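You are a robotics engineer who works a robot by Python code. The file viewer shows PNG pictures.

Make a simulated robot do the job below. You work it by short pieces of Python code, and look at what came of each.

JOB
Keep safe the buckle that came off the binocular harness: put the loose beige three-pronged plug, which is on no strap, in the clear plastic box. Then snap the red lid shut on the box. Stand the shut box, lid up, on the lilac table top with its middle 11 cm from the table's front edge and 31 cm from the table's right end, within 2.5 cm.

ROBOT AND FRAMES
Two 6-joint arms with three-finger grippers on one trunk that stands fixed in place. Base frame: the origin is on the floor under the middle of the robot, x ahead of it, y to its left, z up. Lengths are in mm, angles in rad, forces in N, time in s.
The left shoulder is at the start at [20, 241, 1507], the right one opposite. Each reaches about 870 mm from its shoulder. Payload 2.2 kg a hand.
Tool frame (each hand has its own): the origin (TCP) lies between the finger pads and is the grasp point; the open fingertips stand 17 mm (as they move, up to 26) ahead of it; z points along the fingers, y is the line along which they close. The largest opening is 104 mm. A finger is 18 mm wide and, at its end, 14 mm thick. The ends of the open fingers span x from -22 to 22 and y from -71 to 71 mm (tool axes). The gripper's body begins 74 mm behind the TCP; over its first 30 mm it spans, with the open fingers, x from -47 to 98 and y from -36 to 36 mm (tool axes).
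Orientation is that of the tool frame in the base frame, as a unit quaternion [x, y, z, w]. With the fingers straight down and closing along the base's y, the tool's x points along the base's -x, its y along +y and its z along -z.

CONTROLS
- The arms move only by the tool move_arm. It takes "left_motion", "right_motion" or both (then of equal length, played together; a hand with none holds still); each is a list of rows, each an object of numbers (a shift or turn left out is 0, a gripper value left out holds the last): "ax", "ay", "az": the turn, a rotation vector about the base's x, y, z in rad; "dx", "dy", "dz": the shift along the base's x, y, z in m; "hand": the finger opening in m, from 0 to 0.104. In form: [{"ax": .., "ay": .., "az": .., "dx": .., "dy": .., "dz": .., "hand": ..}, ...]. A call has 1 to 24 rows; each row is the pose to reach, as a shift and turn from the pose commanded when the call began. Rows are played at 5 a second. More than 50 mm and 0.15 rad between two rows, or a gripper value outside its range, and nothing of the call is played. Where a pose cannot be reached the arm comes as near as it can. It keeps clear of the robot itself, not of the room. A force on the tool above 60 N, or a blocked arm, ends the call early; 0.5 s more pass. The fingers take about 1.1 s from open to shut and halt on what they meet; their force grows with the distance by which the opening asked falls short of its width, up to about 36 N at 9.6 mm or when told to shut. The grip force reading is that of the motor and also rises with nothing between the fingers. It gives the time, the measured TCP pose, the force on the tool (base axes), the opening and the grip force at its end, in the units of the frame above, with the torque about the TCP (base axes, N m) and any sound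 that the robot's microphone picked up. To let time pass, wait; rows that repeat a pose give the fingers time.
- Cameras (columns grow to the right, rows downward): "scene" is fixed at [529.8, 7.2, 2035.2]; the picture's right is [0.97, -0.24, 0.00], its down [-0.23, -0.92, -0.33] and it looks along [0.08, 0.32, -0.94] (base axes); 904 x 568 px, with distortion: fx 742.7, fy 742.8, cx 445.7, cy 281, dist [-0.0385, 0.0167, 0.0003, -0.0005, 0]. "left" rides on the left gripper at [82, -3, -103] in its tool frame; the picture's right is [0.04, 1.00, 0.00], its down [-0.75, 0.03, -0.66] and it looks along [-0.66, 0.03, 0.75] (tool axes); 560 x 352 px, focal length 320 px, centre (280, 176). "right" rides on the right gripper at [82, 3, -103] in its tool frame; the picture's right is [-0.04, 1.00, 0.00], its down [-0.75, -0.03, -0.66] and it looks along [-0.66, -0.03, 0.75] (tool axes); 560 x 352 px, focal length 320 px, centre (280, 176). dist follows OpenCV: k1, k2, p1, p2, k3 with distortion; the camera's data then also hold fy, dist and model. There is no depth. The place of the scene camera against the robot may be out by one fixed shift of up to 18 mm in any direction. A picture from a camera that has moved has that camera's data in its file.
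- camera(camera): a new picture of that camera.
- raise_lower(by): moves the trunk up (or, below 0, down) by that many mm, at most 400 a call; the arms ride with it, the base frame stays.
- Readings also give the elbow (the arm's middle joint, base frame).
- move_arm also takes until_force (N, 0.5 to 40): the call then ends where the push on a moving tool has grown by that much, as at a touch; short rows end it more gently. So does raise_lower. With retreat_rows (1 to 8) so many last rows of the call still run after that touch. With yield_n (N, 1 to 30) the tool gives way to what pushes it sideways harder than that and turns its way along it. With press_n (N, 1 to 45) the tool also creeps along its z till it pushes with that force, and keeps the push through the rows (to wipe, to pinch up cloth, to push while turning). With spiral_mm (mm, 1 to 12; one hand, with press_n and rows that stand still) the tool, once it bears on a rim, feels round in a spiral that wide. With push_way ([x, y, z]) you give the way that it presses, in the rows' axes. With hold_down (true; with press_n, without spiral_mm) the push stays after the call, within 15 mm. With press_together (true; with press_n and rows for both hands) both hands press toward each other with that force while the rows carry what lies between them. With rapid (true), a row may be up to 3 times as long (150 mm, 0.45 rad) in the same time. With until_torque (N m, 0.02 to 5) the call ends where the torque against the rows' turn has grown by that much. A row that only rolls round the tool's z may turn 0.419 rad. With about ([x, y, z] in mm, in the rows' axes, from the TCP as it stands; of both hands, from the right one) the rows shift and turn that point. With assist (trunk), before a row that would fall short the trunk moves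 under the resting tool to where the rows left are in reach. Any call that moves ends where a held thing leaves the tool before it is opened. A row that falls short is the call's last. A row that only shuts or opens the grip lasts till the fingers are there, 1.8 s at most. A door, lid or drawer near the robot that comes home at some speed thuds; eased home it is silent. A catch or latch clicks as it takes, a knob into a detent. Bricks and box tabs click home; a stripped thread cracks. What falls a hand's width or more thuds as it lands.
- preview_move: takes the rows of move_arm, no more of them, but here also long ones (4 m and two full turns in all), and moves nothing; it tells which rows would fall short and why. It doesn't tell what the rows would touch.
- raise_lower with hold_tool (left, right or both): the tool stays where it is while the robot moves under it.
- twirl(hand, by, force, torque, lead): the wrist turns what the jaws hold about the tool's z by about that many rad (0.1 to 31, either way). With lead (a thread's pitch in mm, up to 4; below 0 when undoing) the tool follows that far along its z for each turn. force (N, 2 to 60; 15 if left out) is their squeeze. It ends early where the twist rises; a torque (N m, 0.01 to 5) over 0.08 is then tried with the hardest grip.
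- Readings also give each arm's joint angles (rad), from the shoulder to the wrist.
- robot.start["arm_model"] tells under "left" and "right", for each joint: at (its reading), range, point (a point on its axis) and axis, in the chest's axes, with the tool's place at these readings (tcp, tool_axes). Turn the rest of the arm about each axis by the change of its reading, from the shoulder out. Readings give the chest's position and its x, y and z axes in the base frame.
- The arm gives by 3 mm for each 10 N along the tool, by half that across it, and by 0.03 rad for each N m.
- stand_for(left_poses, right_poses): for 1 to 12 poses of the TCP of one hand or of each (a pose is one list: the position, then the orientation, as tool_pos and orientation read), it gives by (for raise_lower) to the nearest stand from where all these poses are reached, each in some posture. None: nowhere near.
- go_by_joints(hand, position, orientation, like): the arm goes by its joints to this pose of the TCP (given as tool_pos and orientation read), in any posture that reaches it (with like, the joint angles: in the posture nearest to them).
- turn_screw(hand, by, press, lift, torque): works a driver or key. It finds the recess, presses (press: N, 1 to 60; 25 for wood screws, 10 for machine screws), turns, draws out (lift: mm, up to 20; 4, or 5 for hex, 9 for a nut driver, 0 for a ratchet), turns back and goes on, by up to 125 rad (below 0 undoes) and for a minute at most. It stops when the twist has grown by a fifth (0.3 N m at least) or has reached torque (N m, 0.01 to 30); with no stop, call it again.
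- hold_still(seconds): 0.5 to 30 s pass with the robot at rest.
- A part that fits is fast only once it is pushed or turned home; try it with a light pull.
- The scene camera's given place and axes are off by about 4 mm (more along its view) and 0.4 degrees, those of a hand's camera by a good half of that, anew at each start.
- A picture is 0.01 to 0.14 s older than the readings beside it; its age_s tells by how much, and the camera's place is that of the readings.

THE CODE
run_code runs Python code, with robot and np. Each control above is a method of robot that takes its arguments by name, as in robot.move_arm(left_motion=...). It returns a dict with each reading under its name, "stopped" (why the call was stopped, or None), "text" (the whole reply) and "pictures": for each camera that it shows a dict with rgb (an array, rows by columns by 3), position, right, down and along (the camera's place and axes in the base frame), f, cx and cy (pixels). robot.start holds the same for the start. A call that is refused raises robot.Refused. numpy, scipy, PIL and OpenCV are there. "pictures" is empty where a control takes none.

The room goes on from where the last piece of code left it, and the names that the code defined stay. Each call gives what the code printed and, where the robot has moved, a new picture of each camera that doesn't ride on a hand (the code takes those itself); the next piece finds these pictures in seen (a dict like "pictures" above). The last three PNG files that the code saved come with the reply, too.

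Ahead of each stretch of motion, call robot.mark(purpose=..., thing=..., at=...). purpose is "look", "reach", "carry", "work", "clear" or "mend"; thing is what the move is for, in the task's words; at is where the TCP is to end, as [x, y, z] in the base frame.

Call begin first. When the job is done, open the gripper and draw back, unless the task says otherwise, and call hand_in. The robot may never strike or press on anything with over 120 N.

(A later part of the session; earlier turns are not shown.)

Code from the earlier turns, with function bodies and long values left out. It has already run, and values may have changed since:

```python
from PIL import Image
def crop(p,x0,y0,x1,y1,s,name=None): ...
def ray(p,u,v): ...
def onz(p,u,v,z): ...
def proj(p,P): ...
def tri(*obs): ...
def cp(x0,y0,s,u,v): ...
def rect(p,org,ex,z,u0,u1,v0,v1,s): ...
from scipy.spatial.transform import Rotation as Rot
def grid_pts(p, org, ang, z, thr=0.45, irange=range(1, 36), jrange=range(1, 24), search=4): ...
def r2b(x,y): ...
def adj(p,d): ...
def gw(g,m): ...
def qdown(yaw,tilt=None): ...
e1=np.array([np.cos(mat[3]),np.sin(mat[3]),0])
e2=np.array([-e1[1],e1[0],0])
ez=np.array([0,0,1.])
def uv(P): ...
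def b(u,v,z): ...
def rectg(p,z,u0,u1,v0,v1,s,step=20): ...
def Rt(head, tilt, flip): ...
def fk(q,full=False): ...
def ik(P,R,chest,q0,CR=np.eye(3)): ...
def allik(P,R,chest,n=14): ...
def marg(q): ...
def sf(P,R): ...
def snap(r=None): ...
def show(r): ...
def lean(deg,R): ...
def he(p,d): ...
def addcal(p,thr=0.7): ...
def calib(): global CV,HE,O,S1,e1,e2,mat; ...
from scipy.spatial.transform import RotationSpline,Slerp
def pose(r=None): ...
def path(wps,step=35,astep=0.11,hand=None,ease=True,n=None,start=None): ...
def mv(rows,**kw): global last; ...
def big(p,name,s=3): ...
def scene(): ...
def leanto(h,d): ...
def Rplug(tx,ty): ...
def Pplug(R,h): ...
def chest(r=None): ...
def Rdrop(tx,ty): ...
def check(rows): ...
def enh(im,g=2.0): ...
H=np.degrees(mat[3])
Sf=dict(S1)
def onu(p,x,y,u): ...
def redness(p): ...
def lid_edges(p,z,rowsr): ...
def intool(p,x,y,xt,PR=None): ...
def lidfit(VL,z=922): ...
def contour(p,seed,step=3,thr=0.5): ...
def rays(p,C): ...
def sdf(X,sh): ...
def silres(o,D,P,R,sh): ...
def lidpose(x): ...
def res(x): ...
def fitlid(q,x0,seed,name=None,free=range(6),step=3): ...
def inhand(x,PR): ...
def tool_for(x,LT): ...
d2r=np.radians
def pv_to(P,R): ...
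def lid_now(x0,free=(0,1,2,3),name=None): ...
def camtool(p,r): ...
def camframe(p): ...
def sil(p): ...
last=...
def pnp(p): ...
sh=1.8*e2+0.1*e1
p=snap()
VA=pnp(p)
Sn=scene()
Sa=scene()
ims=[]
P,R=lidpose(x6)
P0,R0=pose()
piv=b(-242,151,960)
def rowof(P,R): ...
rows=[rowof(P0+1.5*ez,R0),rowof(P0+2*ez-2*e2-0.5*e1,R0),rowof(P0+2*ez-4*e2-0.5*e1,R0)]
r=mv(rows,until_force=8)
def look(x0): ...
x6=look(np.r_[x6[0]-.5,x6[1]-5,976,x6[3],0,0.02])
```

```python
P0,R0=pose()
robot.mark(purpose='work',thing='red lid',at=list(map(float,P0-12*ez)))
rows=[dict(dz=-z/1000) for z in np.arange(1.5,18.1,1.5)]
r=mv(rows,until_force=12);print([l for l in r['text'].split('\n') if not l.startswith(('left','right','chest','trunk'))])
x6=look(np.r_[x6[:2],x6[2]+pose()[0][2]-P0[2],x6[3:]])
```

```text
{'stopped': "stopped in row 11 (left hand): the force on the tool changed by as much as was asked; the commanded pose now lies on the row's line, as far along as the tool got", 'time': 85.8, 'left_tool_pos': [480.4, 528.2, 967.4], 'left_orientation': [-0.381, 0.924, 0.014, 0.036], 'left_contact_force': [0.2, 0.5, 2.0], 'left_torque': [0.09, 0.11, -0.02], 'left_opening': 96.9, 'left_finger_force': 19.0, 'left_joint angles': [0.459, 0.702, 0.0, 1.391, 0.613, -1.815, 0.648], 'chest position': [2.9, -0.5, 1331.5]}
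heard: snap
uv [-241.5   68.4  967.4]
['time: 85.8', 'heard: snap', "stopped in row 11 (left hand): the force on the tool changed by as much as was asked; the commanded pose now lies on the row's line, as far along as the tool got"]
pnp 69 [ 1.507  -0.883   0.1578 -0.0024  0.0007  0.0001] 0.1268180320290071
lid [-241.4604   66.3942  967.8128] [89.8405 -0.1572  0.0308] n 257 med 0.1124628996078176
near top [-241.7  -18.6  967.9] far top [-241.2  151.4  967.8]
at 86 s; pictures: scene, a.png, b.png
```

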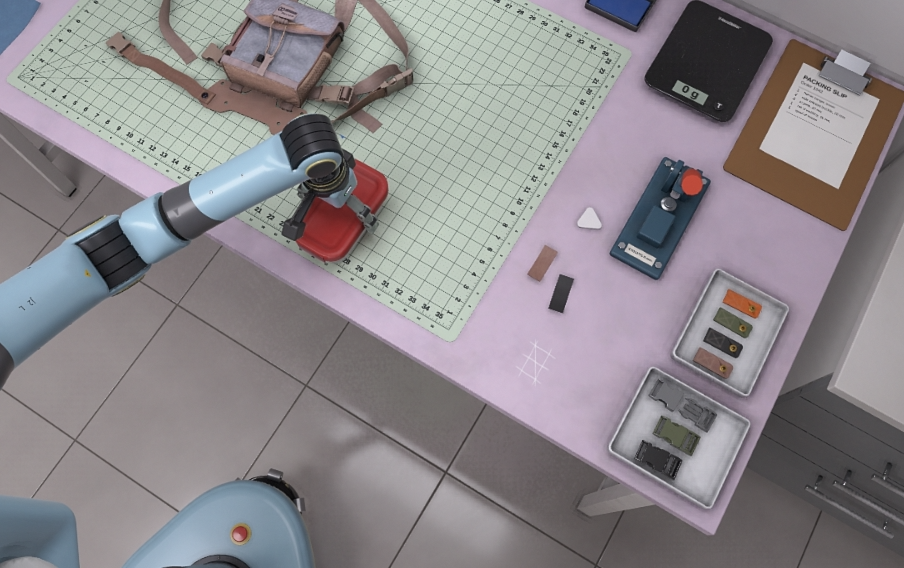

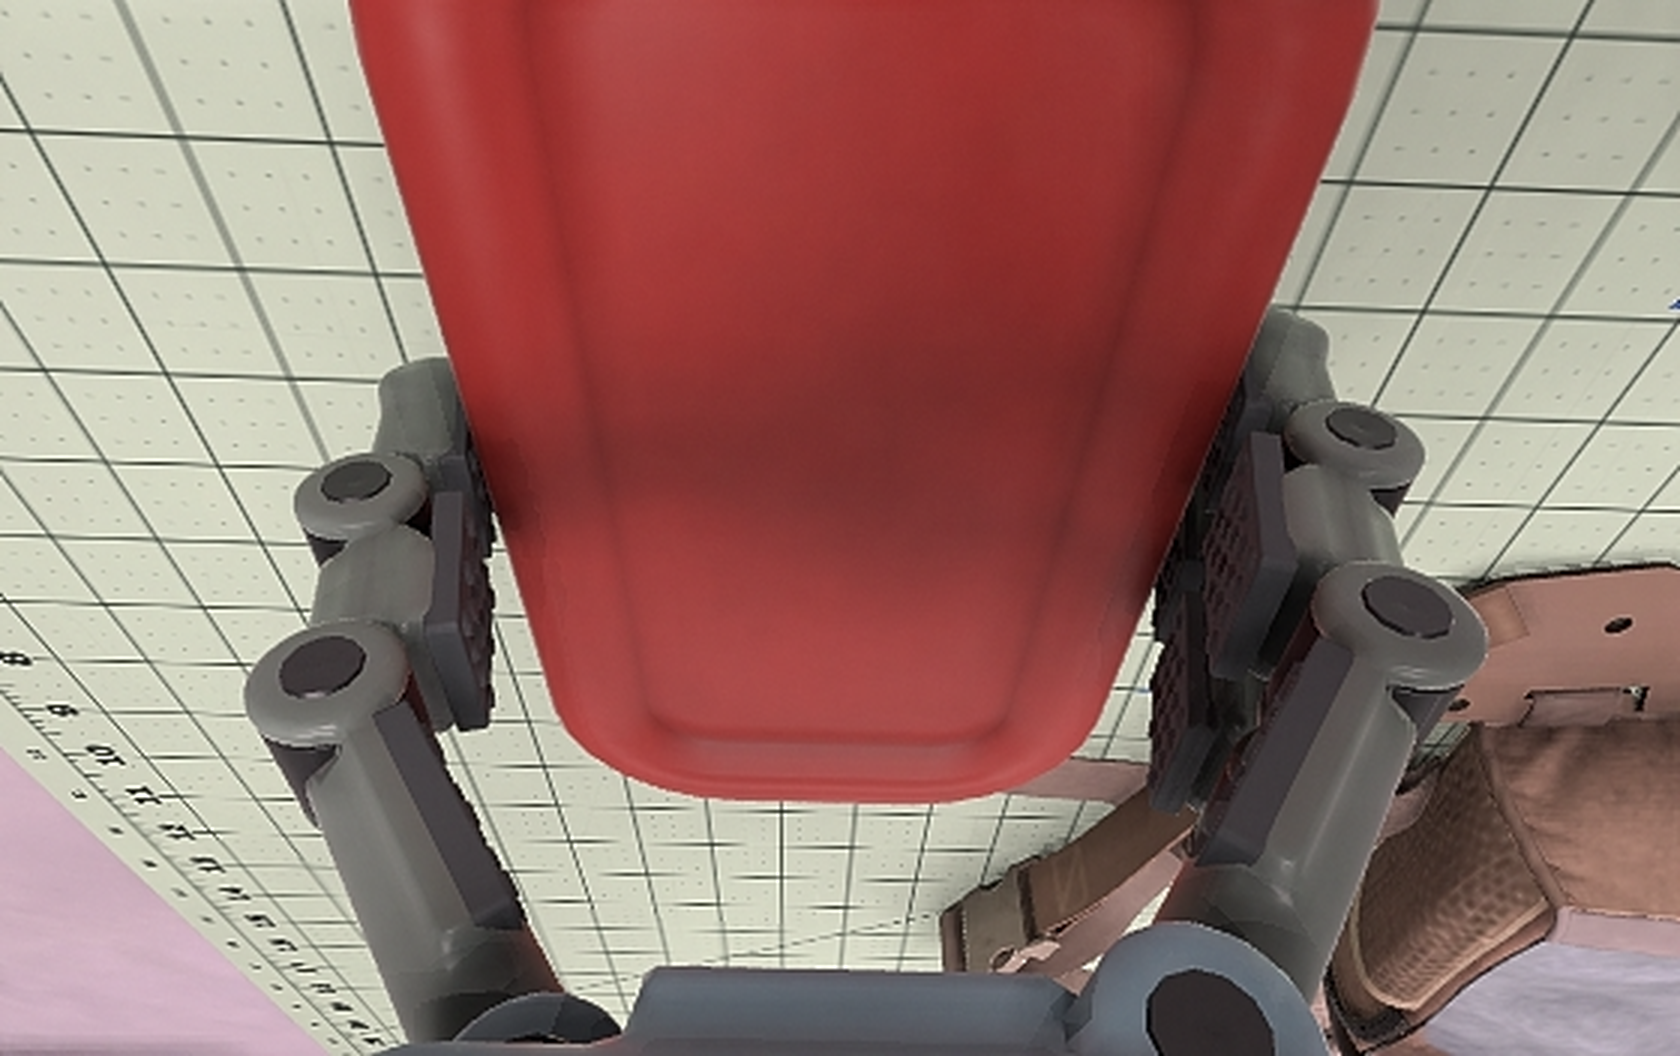

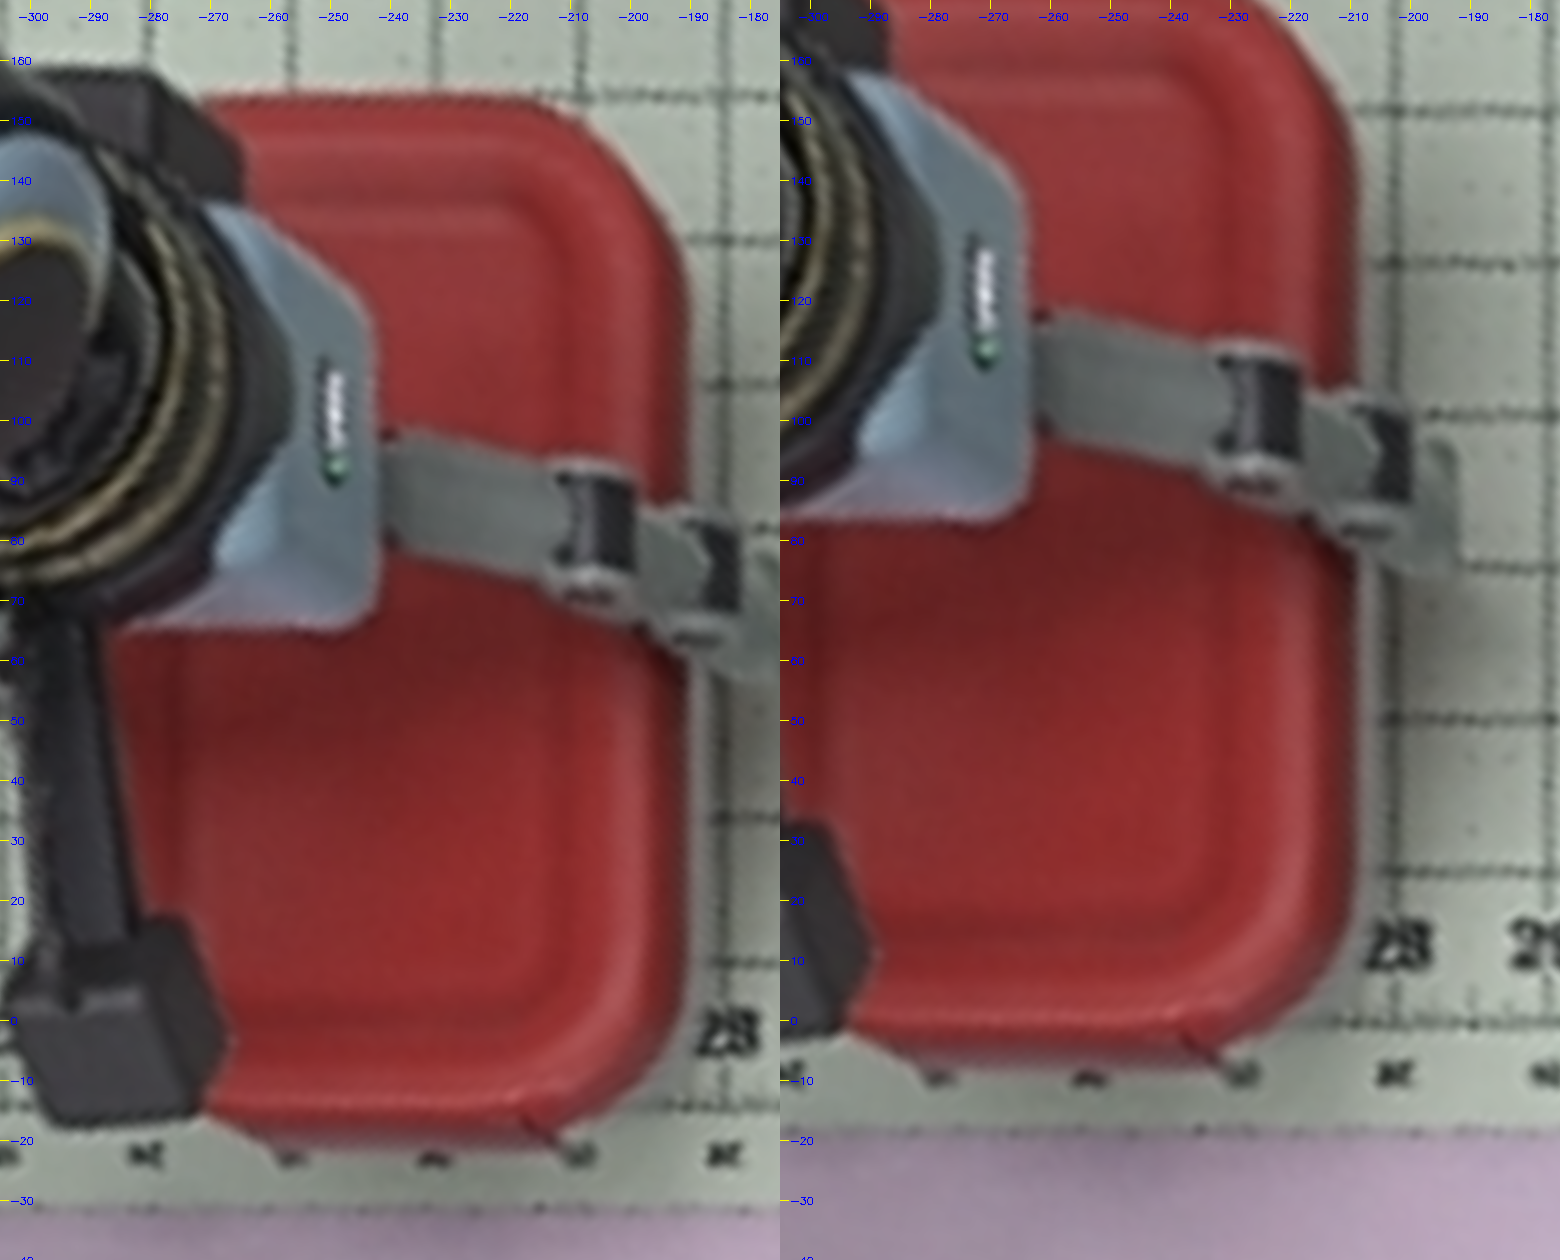

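```python
P0,R0=pose()
robot.mark(purpose='work',thing='red lid',at=list(map(float,P0-2*ez)))
rows=[dict(dz=-z/1000) for z in np.arange(1.5,13.6,1.5)]
r=mv(rows,until_force=22);print([l for l in r['text'].split('\n') if not l.startswith(('left','right','chest','trunk'))])
x6=look(np.r_[x6[:2],x6[2]+pose()[0][2]-P0[2],x6[3:]])
```

```text
{'stopped': None, 'time': 88.3, 'left_tool_pos': [480.9, 529.1, 963.9], 'left_orientation': [-0.381, 0.924, 0.014, 0.034], 'left_contact_force': [0.6, 1.9, 20.0], 'left_torque': [0.05, 0.22, 0.01], 'left_opening': 101.3, 'left_finger_force': 31.8, 'left_joint angles': [0.459, 0.695, 0.0, 1.377, 0.6, -1.805, 0.639], 'chest position': [4.3, -0.9, 1331.4]}
uv [-241.8   69.3  963.9]
['time: 88.3']
pnp 63 [ 0.825  -0.324  -1.2638 -0.0003  0.0002  0.0009] 0.12548468396904866
lid [-241.3667   66.2781  967.5308] [89.8244 -0.0265  0.0256] n 272 med 0.1225829158927303
near top [-241.6  -18.7  967.6] far top [-241.1  151.3  967.5]
at 88 s; pictures: scene, a.png, b.png
```

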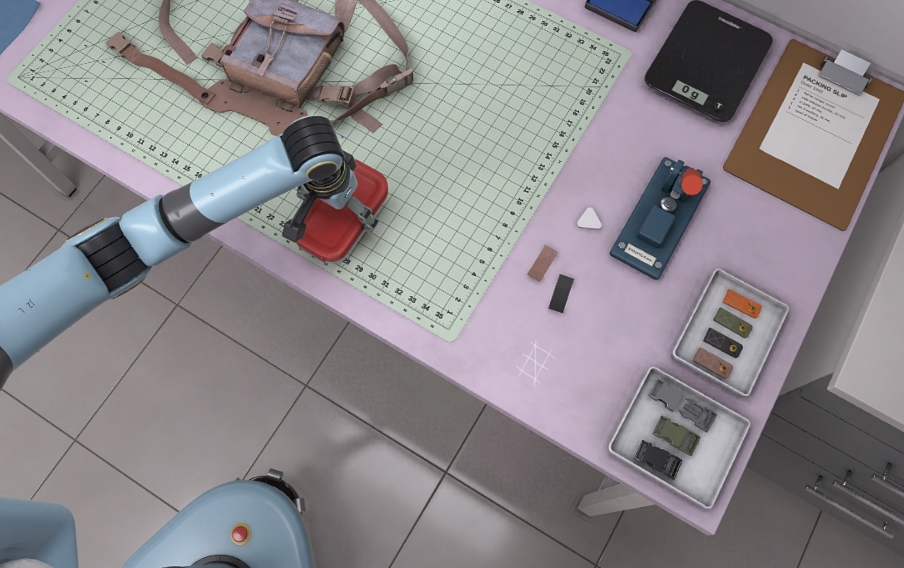

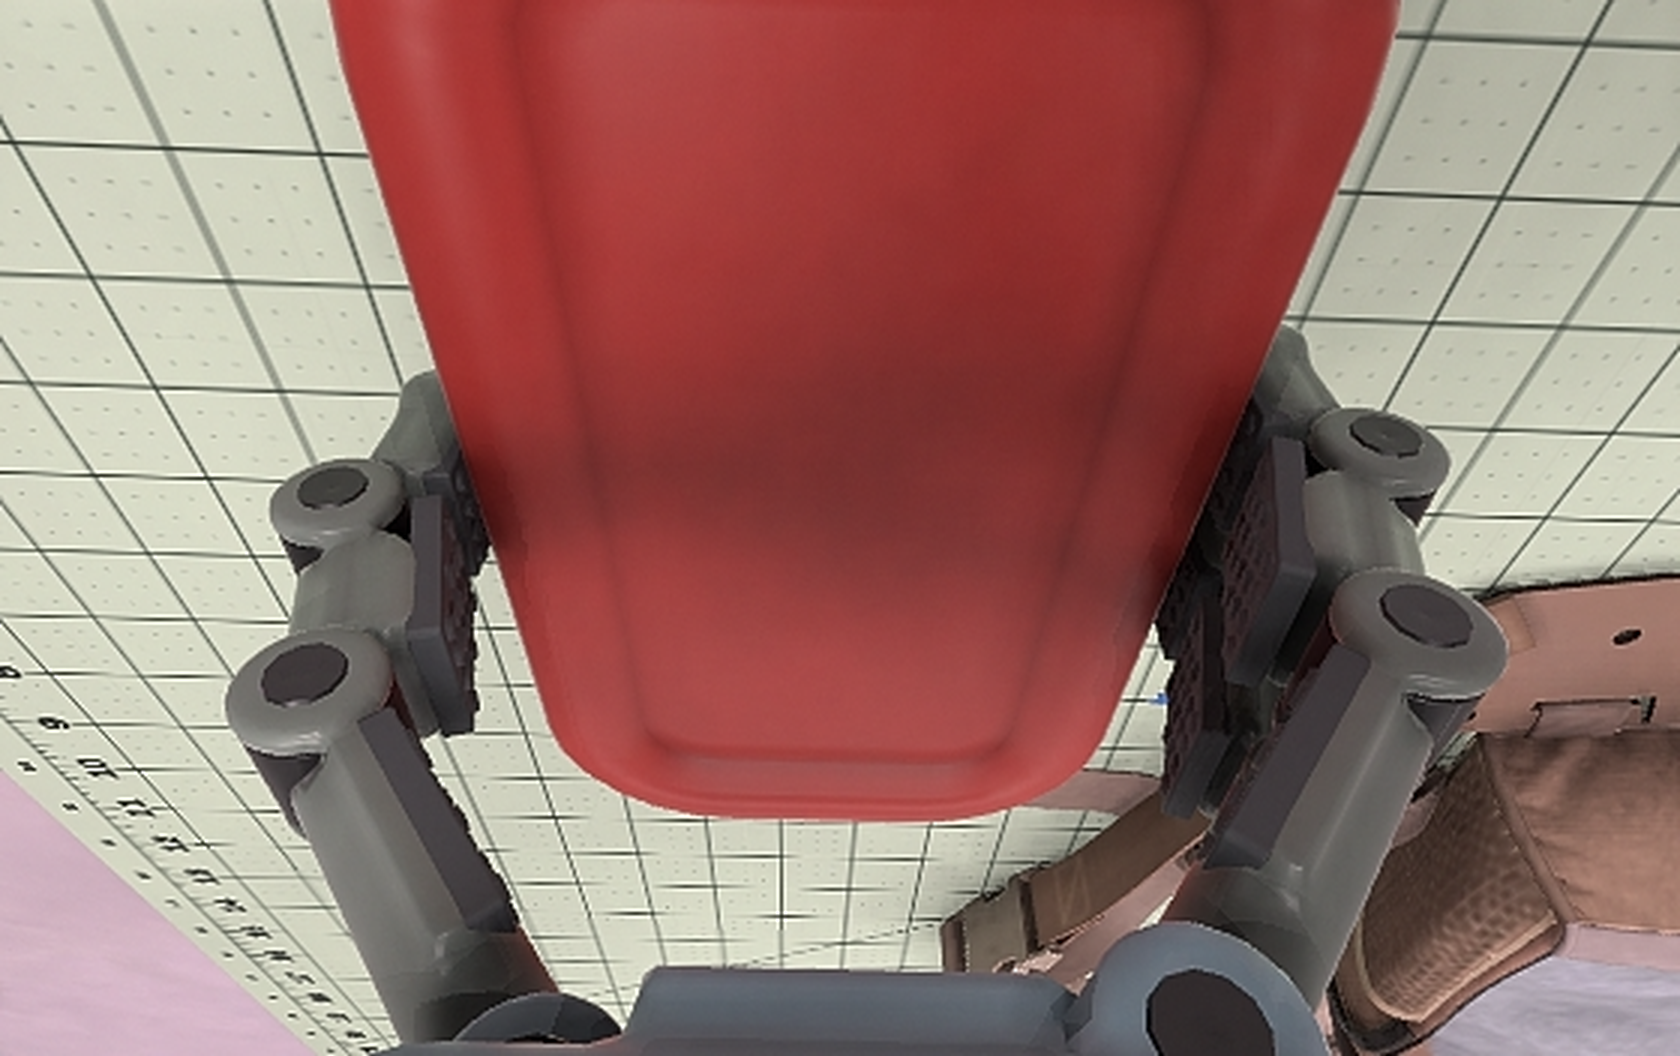

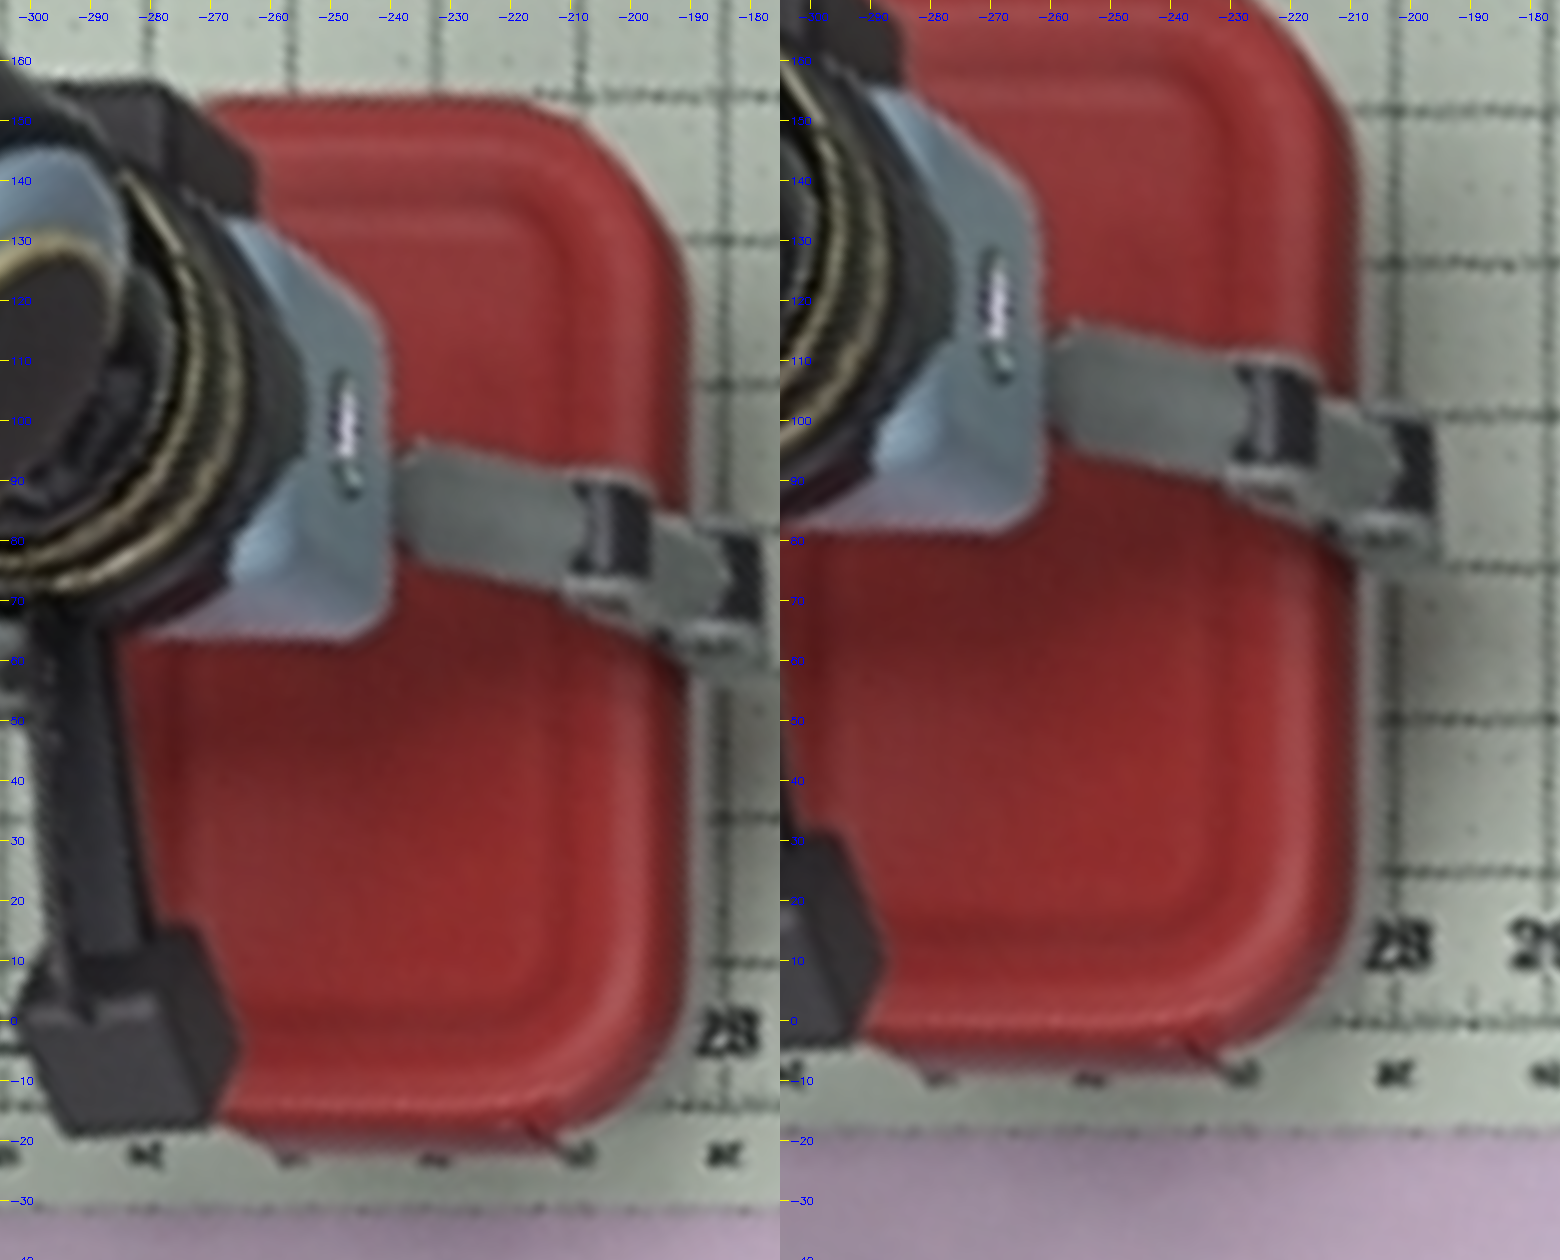

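```python
Pc=np.array([480.4,528.2,953.5]);Rc=pose()[1]
hb=H+np.degrees(x6[3]);TB=24
RB=Rt(hb-6.2,TB,0);hv=np.array([np.cos(d2r(hb-6.2)),np.sin(d2r(hb-6.2)),0])
GB=b(x6[0],x6[1]-33,x6[2]+6.5)+6.3*hv
# reach at the goal with this grip
LTB=inhand(x6,(GB,RB));c,CR=chest()
for hd in (40,46,52):
    P,R=tool_for([182,45,965.5,d2r(hd),0,0],LTB);q,e=ik(P,R,c,[1.1,0,0,.5,0,-1.1,0],CR);print(hd,np.round(P),np.round(q,2),round(e,1))
mid=Slerp([0,1],Rot.concatenate([Rc,RB]))
P0,R0=Pc,Rc
rows=[dict(rowof(Pc+7*ez,Rc)),dict(rowof(Pc+14*ez,Rc),hand=0.104),dict(rowof(Pc+17*ez,Rc),hand=0.104)]
for s in (0.1,0.28,0.5,0.72,0.9,1.0):
    P=(1-s)*(Pc+18*ez)+s*GB+ez*4*np.sin(np.pi*s);rows.append(dict(rowof(P,mid(s)),hand=0.104))
print(robot.preview_move(left_motion=rows)['text'])
robot.mark(purpose='reach',thing='shut box',at=list(map(float,GB)))
r=mv(rows)
x7=look(x6);print('want',uv(GB))
```

```text
40 [736. 213. 972.] [ 1.04 -0.02  0.    0.59  0.07 -1.21 -0.2 ] 0.0
46 [736. 210. 972.] [ 1.03 -0.04  0.    0.61  0.01 -1.21 -0.07] 0.0
52 [736. 207. 972.] [ 1.04 -0.05  0.    0.6  -0.05 -1.21  0.06] 0.0
every row is in reach
{'stopped': None, 'time': 90.6, 'left_tool_pos': [459.9, 507.6, 973.1], 'left_orientation': [-0.321, 0.924, 0.068, 0.194], 'left_contact_force': [0.5, -0.2, 0.0], 'left_torque': [-0.01, 0.01, 0.0], 'left_opening': 103.9, 'left_finger_force': 0.1, 'left_joint angles': [0.14, 0.799, 0.0, 1.808, 0.529, -1.573, 0.801], 'chest position': [3.6, 0.3, 1331.5]}
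uv [-241.4   39.3  973.1]
pnp 49 [ 0.9779 -0.9215 -0.7213  0.      0.0007  0.0017] 0.11096001610080464
lid [-241.1689   69.5949  967.3414] [89.6667 -0.0894  0.3489] n 265 med 0.21272249230093201
near top [-241.7  -15.4  967.9] far top [-240.7  154.6  966.8]
want [-240.6671   39.5391  974.0308]
at 91 s; pictures: scene, a.png, b.png
```

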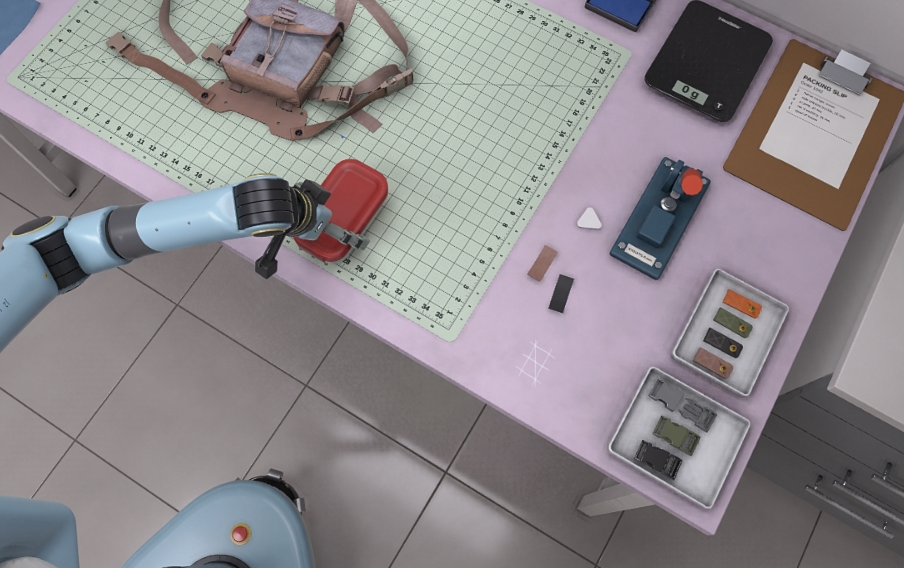

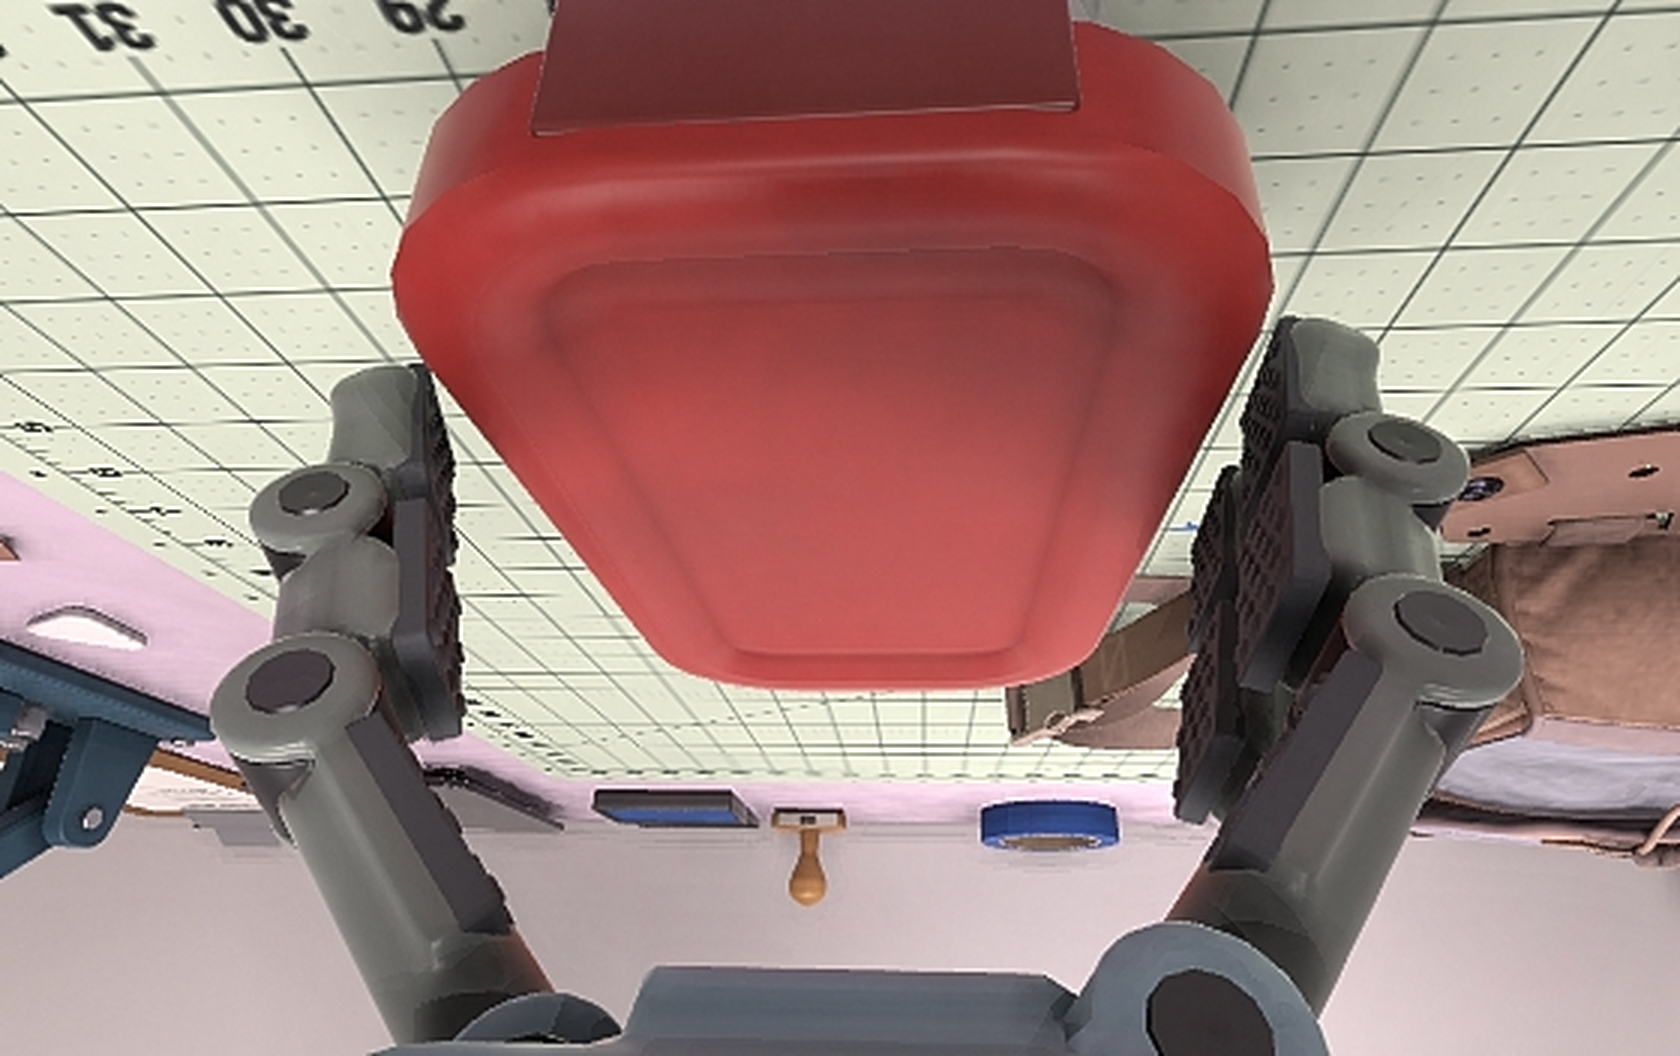

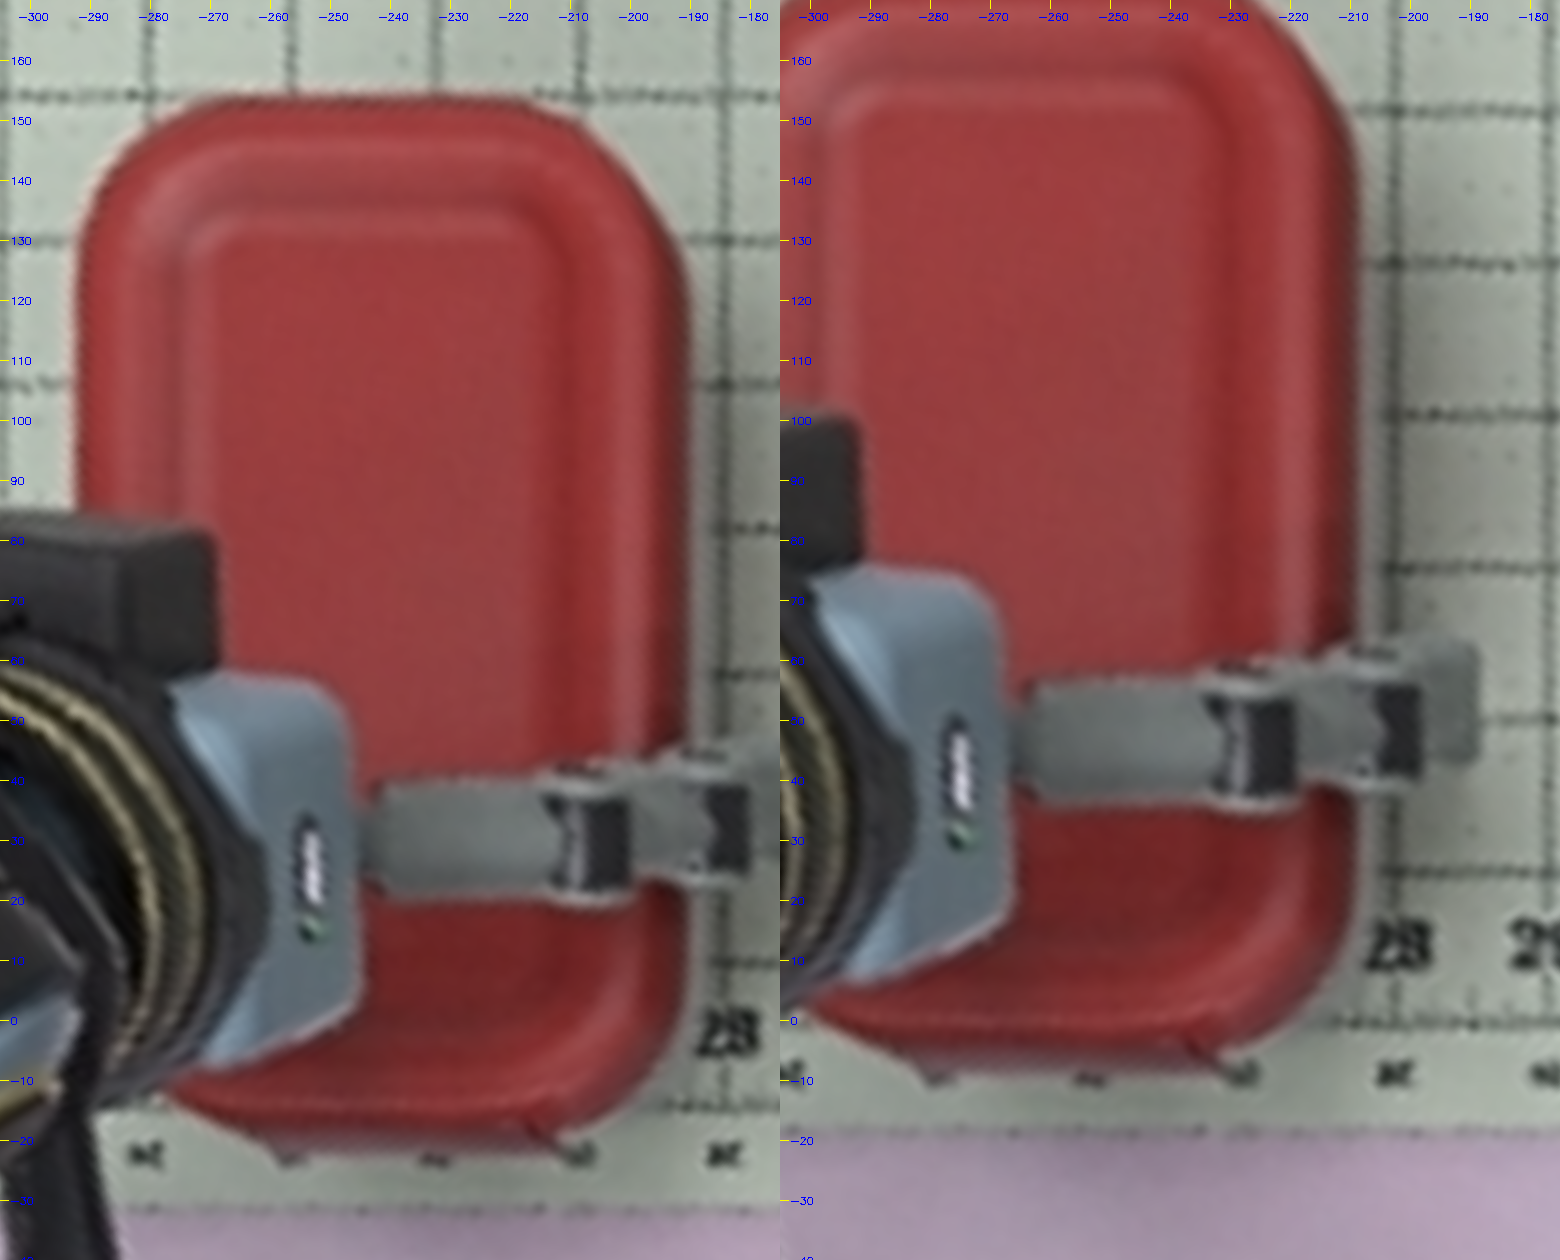

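```python
robot.mark(purpose='reach',thing='shut box',at=list(map(float,pose()[0])))
r=mv([dict(hand=h) for h in (0.099,0.094,0.088)])
PRb=pose()
robot.mark(purpose='carry',thing='shut box',at=list(map(float,pose()[0]+22*ez)))
r=mv([dict(dz=z/1000) for z in (2,6,12,18,22)])
x8=look(np.r_[x7[:2],x7[2]+21,x7[3:]])
```

```text
{'stopped': None, 'time': 92.0, 'left_tool_pos': [460.2, 507.4, 973.8], 'left_orientation': [-0.323, 0.923, 0.066, 0.198], 'left_contact_force': [-0.3, 0.8, 2.1], 'left_torque': [0.01, -0.06, 0.01], 'left_opening': 95.4, 'left_finger_force': 21.8, 'left_joint angles': [0.136, 0.803, 0.0, 1.81, 0.534, -1.564, 0.806], 'chest position': [3.2, 0.2, 1331.5]}
uv [-241.    39.4  973.8]
{'stopped': 'stopped in row 5 (left hand): the held thing left the tool; the commanded pose is now the measured one', 'time': 93.6, 'left_tool_pos': [460.0, 508.1, 994.9], 'left_orientation': [-0.323, 0.924, 0.066, 0.196], 'left_contact_force': [-0.1, -0.2, -0.2], 'left_torque': [0.02, 0.0, 0.04], 'left_opening': 88.1, 'left_finger_force': 0.0, 'left_joint angles': [0.155, 0.838, 0.0, 1.84, 0.571, -1.606, 0.824], 'chest position': [3.5, 0.3, 1331.5]}
uv [-241.7   39.7  994.9]
pnp 86 [ 1.6637 -0.5125 -1.3614  0.0008  0.0001  0.0018] 0.17076006739264216
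lid [-241.169    65.1126  967.6941] [90.6366  0.0383 -0.1267] n 249 med 0.14034764764625807
near top [-240.2  -19.9  967.5] far top [-242.1  150.1  967.9]
at 94 s; pictures: scene, a.png, b.png
```

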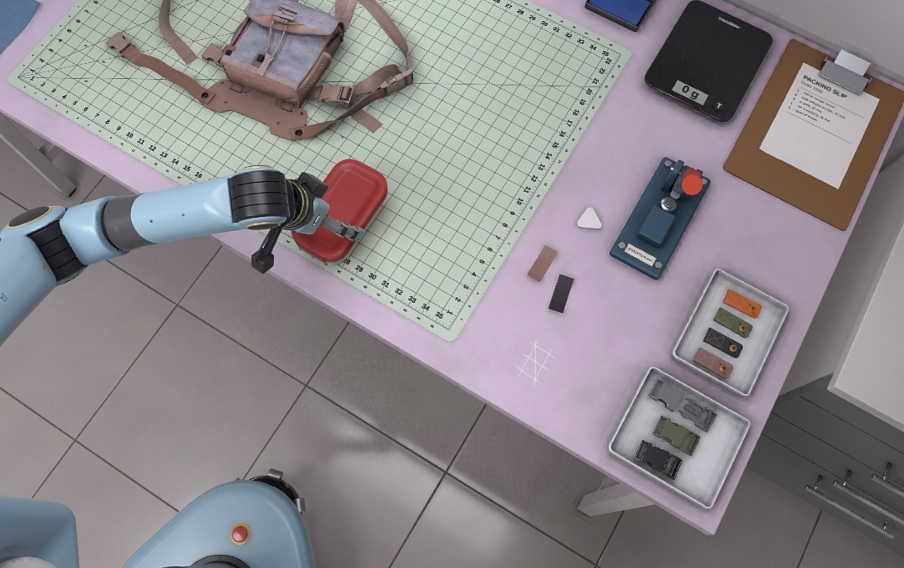

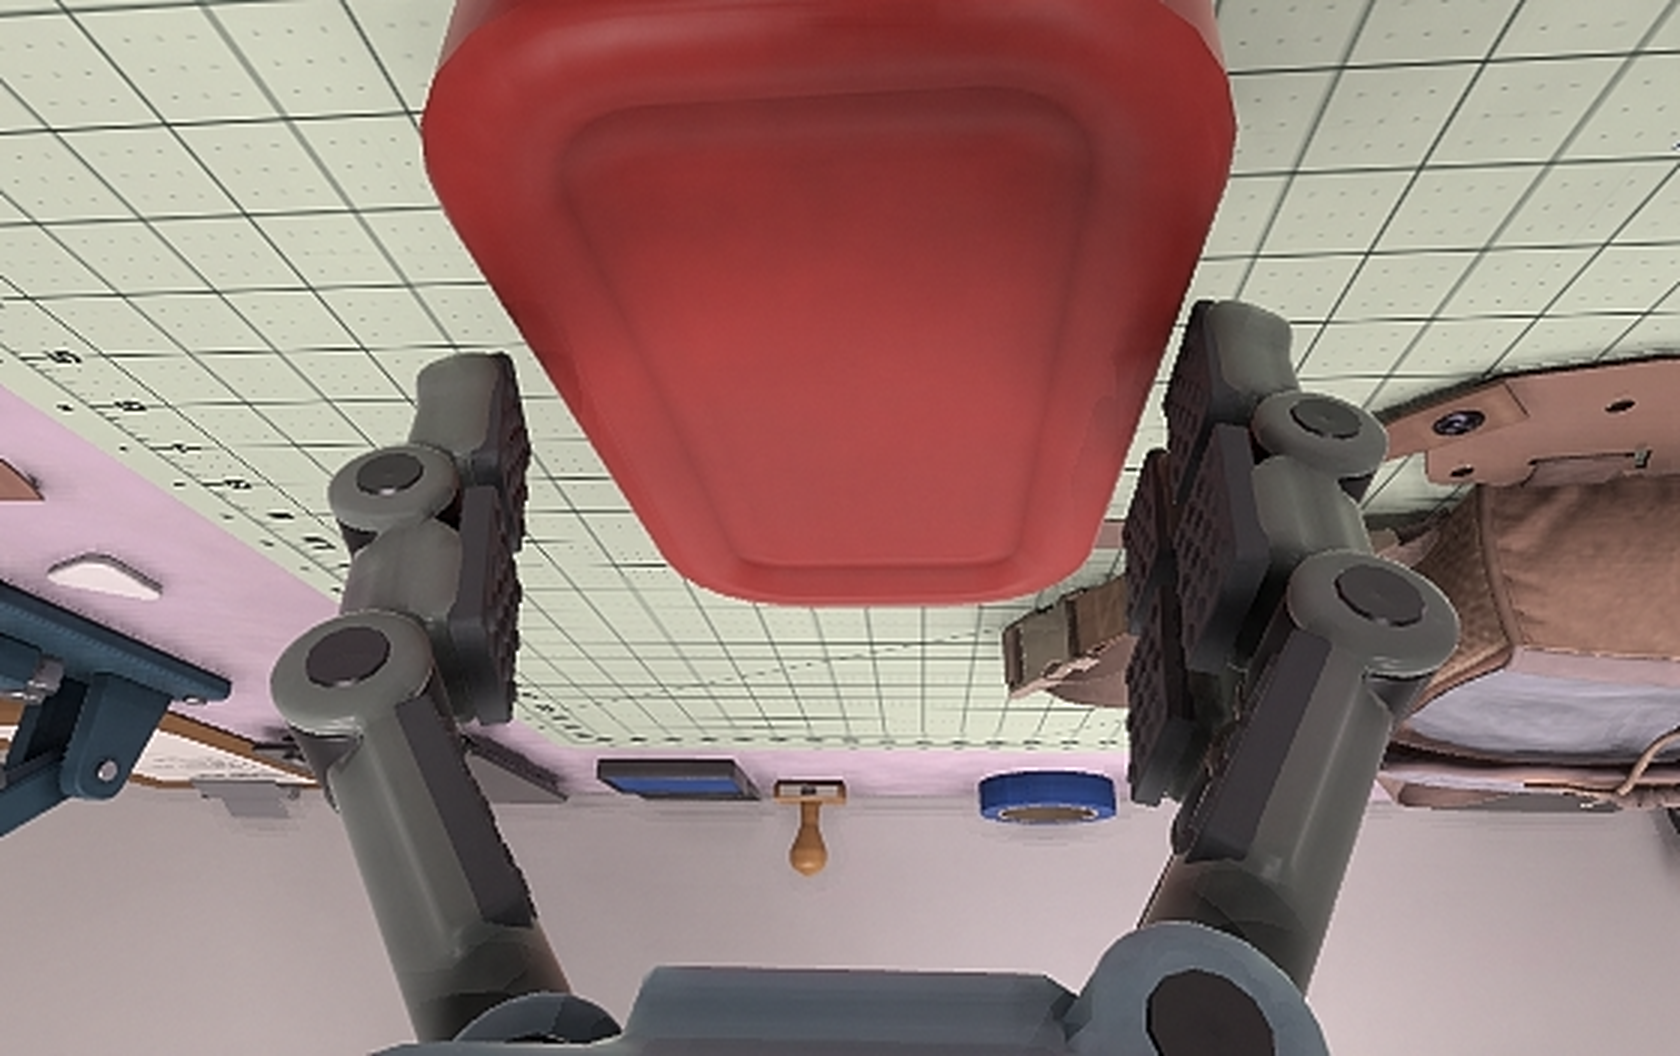

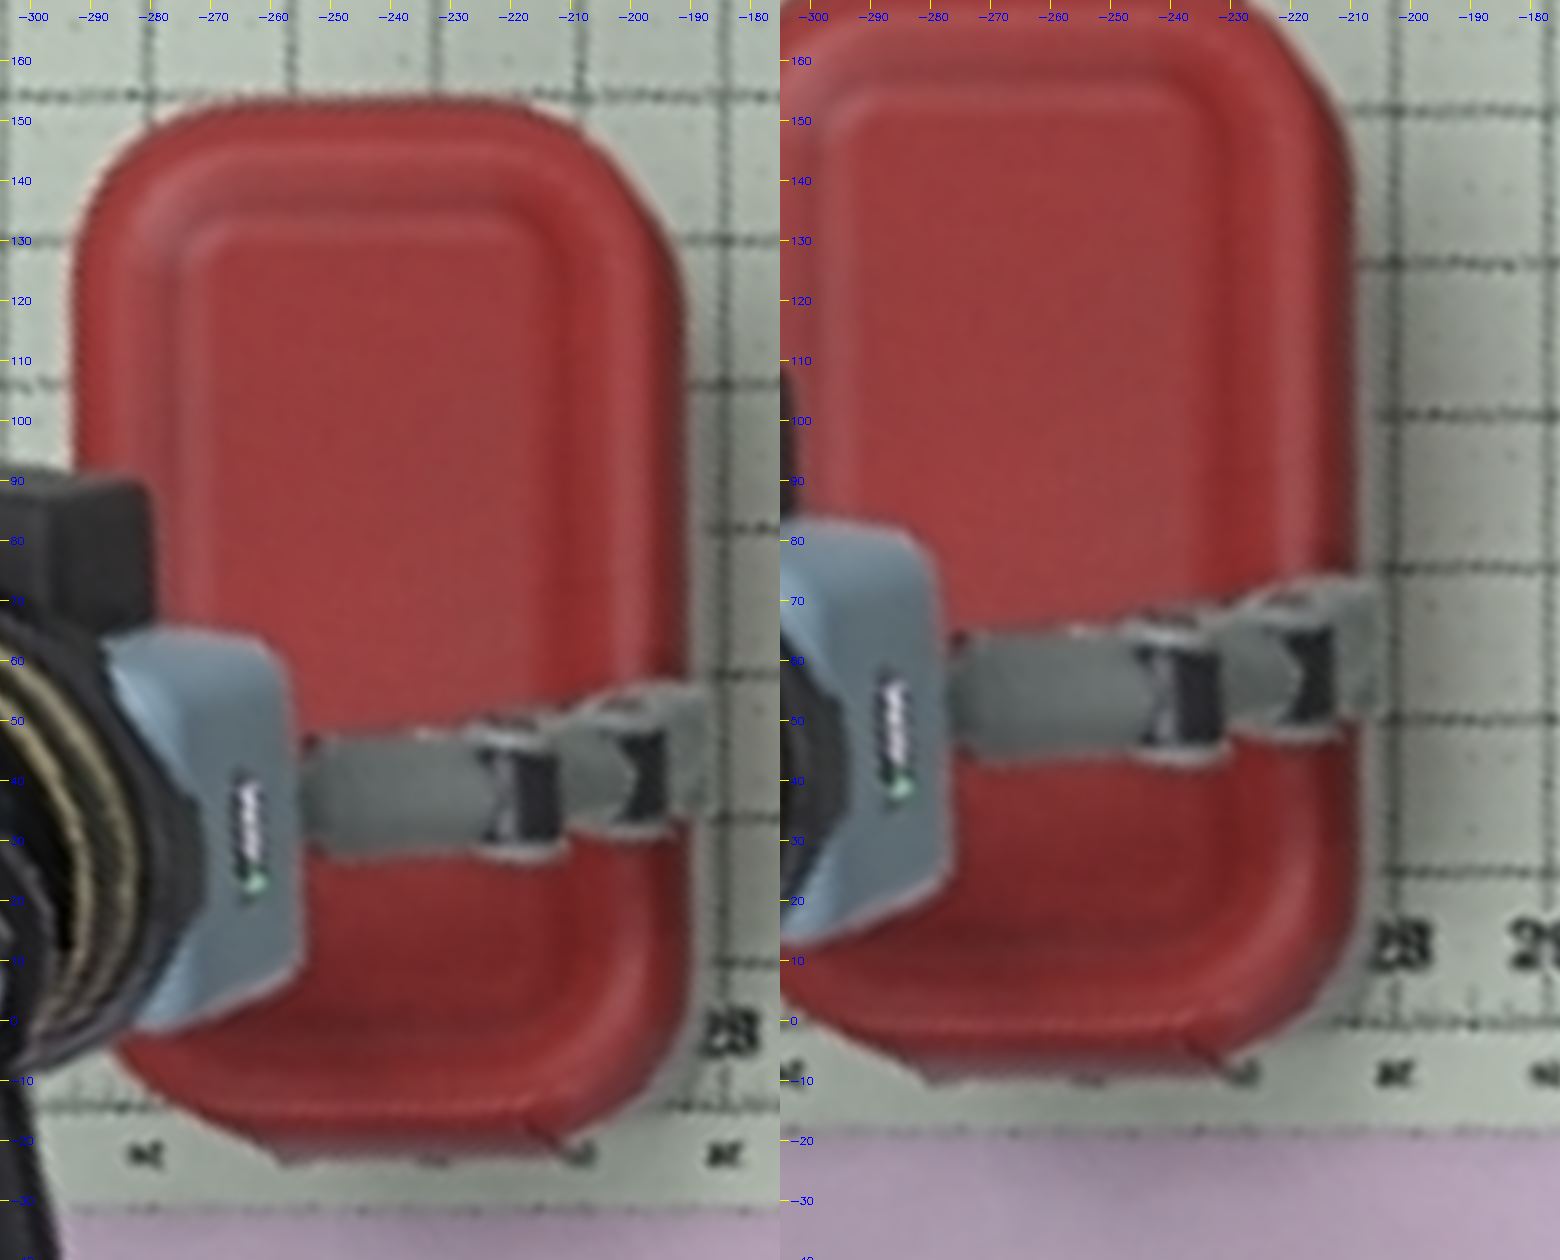

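```python
xb=x8.copy();xb[4:]=0;xb[2]=967.6
hb=H+np.degrees(xb[3]);RB=Rt(hb-6.2,TB,0);hv=np.array([np.cos(d2r(hb-6.2)),np.sin(d2r(hb-6.2)),0])
PL,RLb=lidpose(xb);GB=PL-31*RLb.as_matrix()[:,0]+6.3*hv+5.0*ez
P0,R0=pose()
rows=[dict(rowof(P0,R0),hand=0.104)]+[dict(rowof(P0+(GB-P0)*s,RB),hand=0.104) for s in (0.15,0.5,0.85,1.0)]+[dict(rowof(GB,RB),hand=h) for h in (0.098,0.092)]
robot.mark(purpose='mend',thing='shut box',at=list(map(float,GB)))
r=mv(rows)
LTB=inhand(xb,(GB,RB))
way=[(-150,48,967.6,72),(-40,32,967.6,54),(60,26,965.8,47),(135,28,965.6,46),(182,45,965.6,46)]
W_=[tool_for([u,v,z,d2r(a),0,0],LTB) for u,v,z,a in way]
off=pose()[0]-GB;off[2]=pose()[0][2]-GB[2];print('offset',off)
if r['left_finger_force']>5:
    rows=path([(W_[0][0]+off,W_[0][1])],step=16,astep=0.06)
    if check(rows):
        robot.mark(purpose='carry',thing='shut box',at=list(map(float,W_[-1][0])))
        r=mv(rows)
        p=snap();big(p,'a.png');VA=pnp(p);x9=fitlid(VA,[-150,48,967.6,d2r(72),0,0],(280,130),None,range(6),2)
```

```text
{'stopped': None, 'time': 96.4, 'left_tool_pos': [460.2, 507.1, 971.8], 'left_orientation': [-0.327, 0.922, 0.072, 0.197], 'left_contact_force': [1.3, 0.3, 0.6], 'left_torque': [-0.01, 0.01, 0.02], 'left_opening': 96.2, 'left_finger_force': 12.7, 'left_joint angles': [0.141, 0.785, 0.0, 1.806, 0.504, -1.576, 0.808], 'chest position': [3.5, 0.2, 1331.5]}
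uv [-240.8   39.2  971.8]
offset [-1.3121 -0.4286 -0.8   ]
1.80/-1.58 1.80/-1.59 1.80/-1.60 1.79/-1.61 1.78/-1.61 1.77/-1.62 1.77/-1.62
7 every row is in reach
{'stopped': None, 'time': 98.2, 'left_tool_pos': [508.8, 436.9, 972.8], 'left_orientation': [-0.176, 0.962, 0.036, 0.206], 'left_contact_force': [-1.0, 0.3, 0.8], 'left_torque': [0.0, 0.06, 0.0], 'left_opening': 96.2, 'left_finger_force': 12.0, 'left_joint angles': [0.278, 0.56, 0.0, 1.765, 0.412, -1.616, 0.431], 'chest position': [3.2, 0.2, 1331.5]}
uv [-156.8   24.1  972.8]
pnp 19 [-0.0618 -1.2643 -0.0268 -0.0018  0.0002  0.0003] 0.07912932054074417
lid [-148.2505   50.7356  967.5624] [72.039   0.2648  0.3939] n 243 med 0.3274759856189597
at 98 s; pictures: scene, a.png
```

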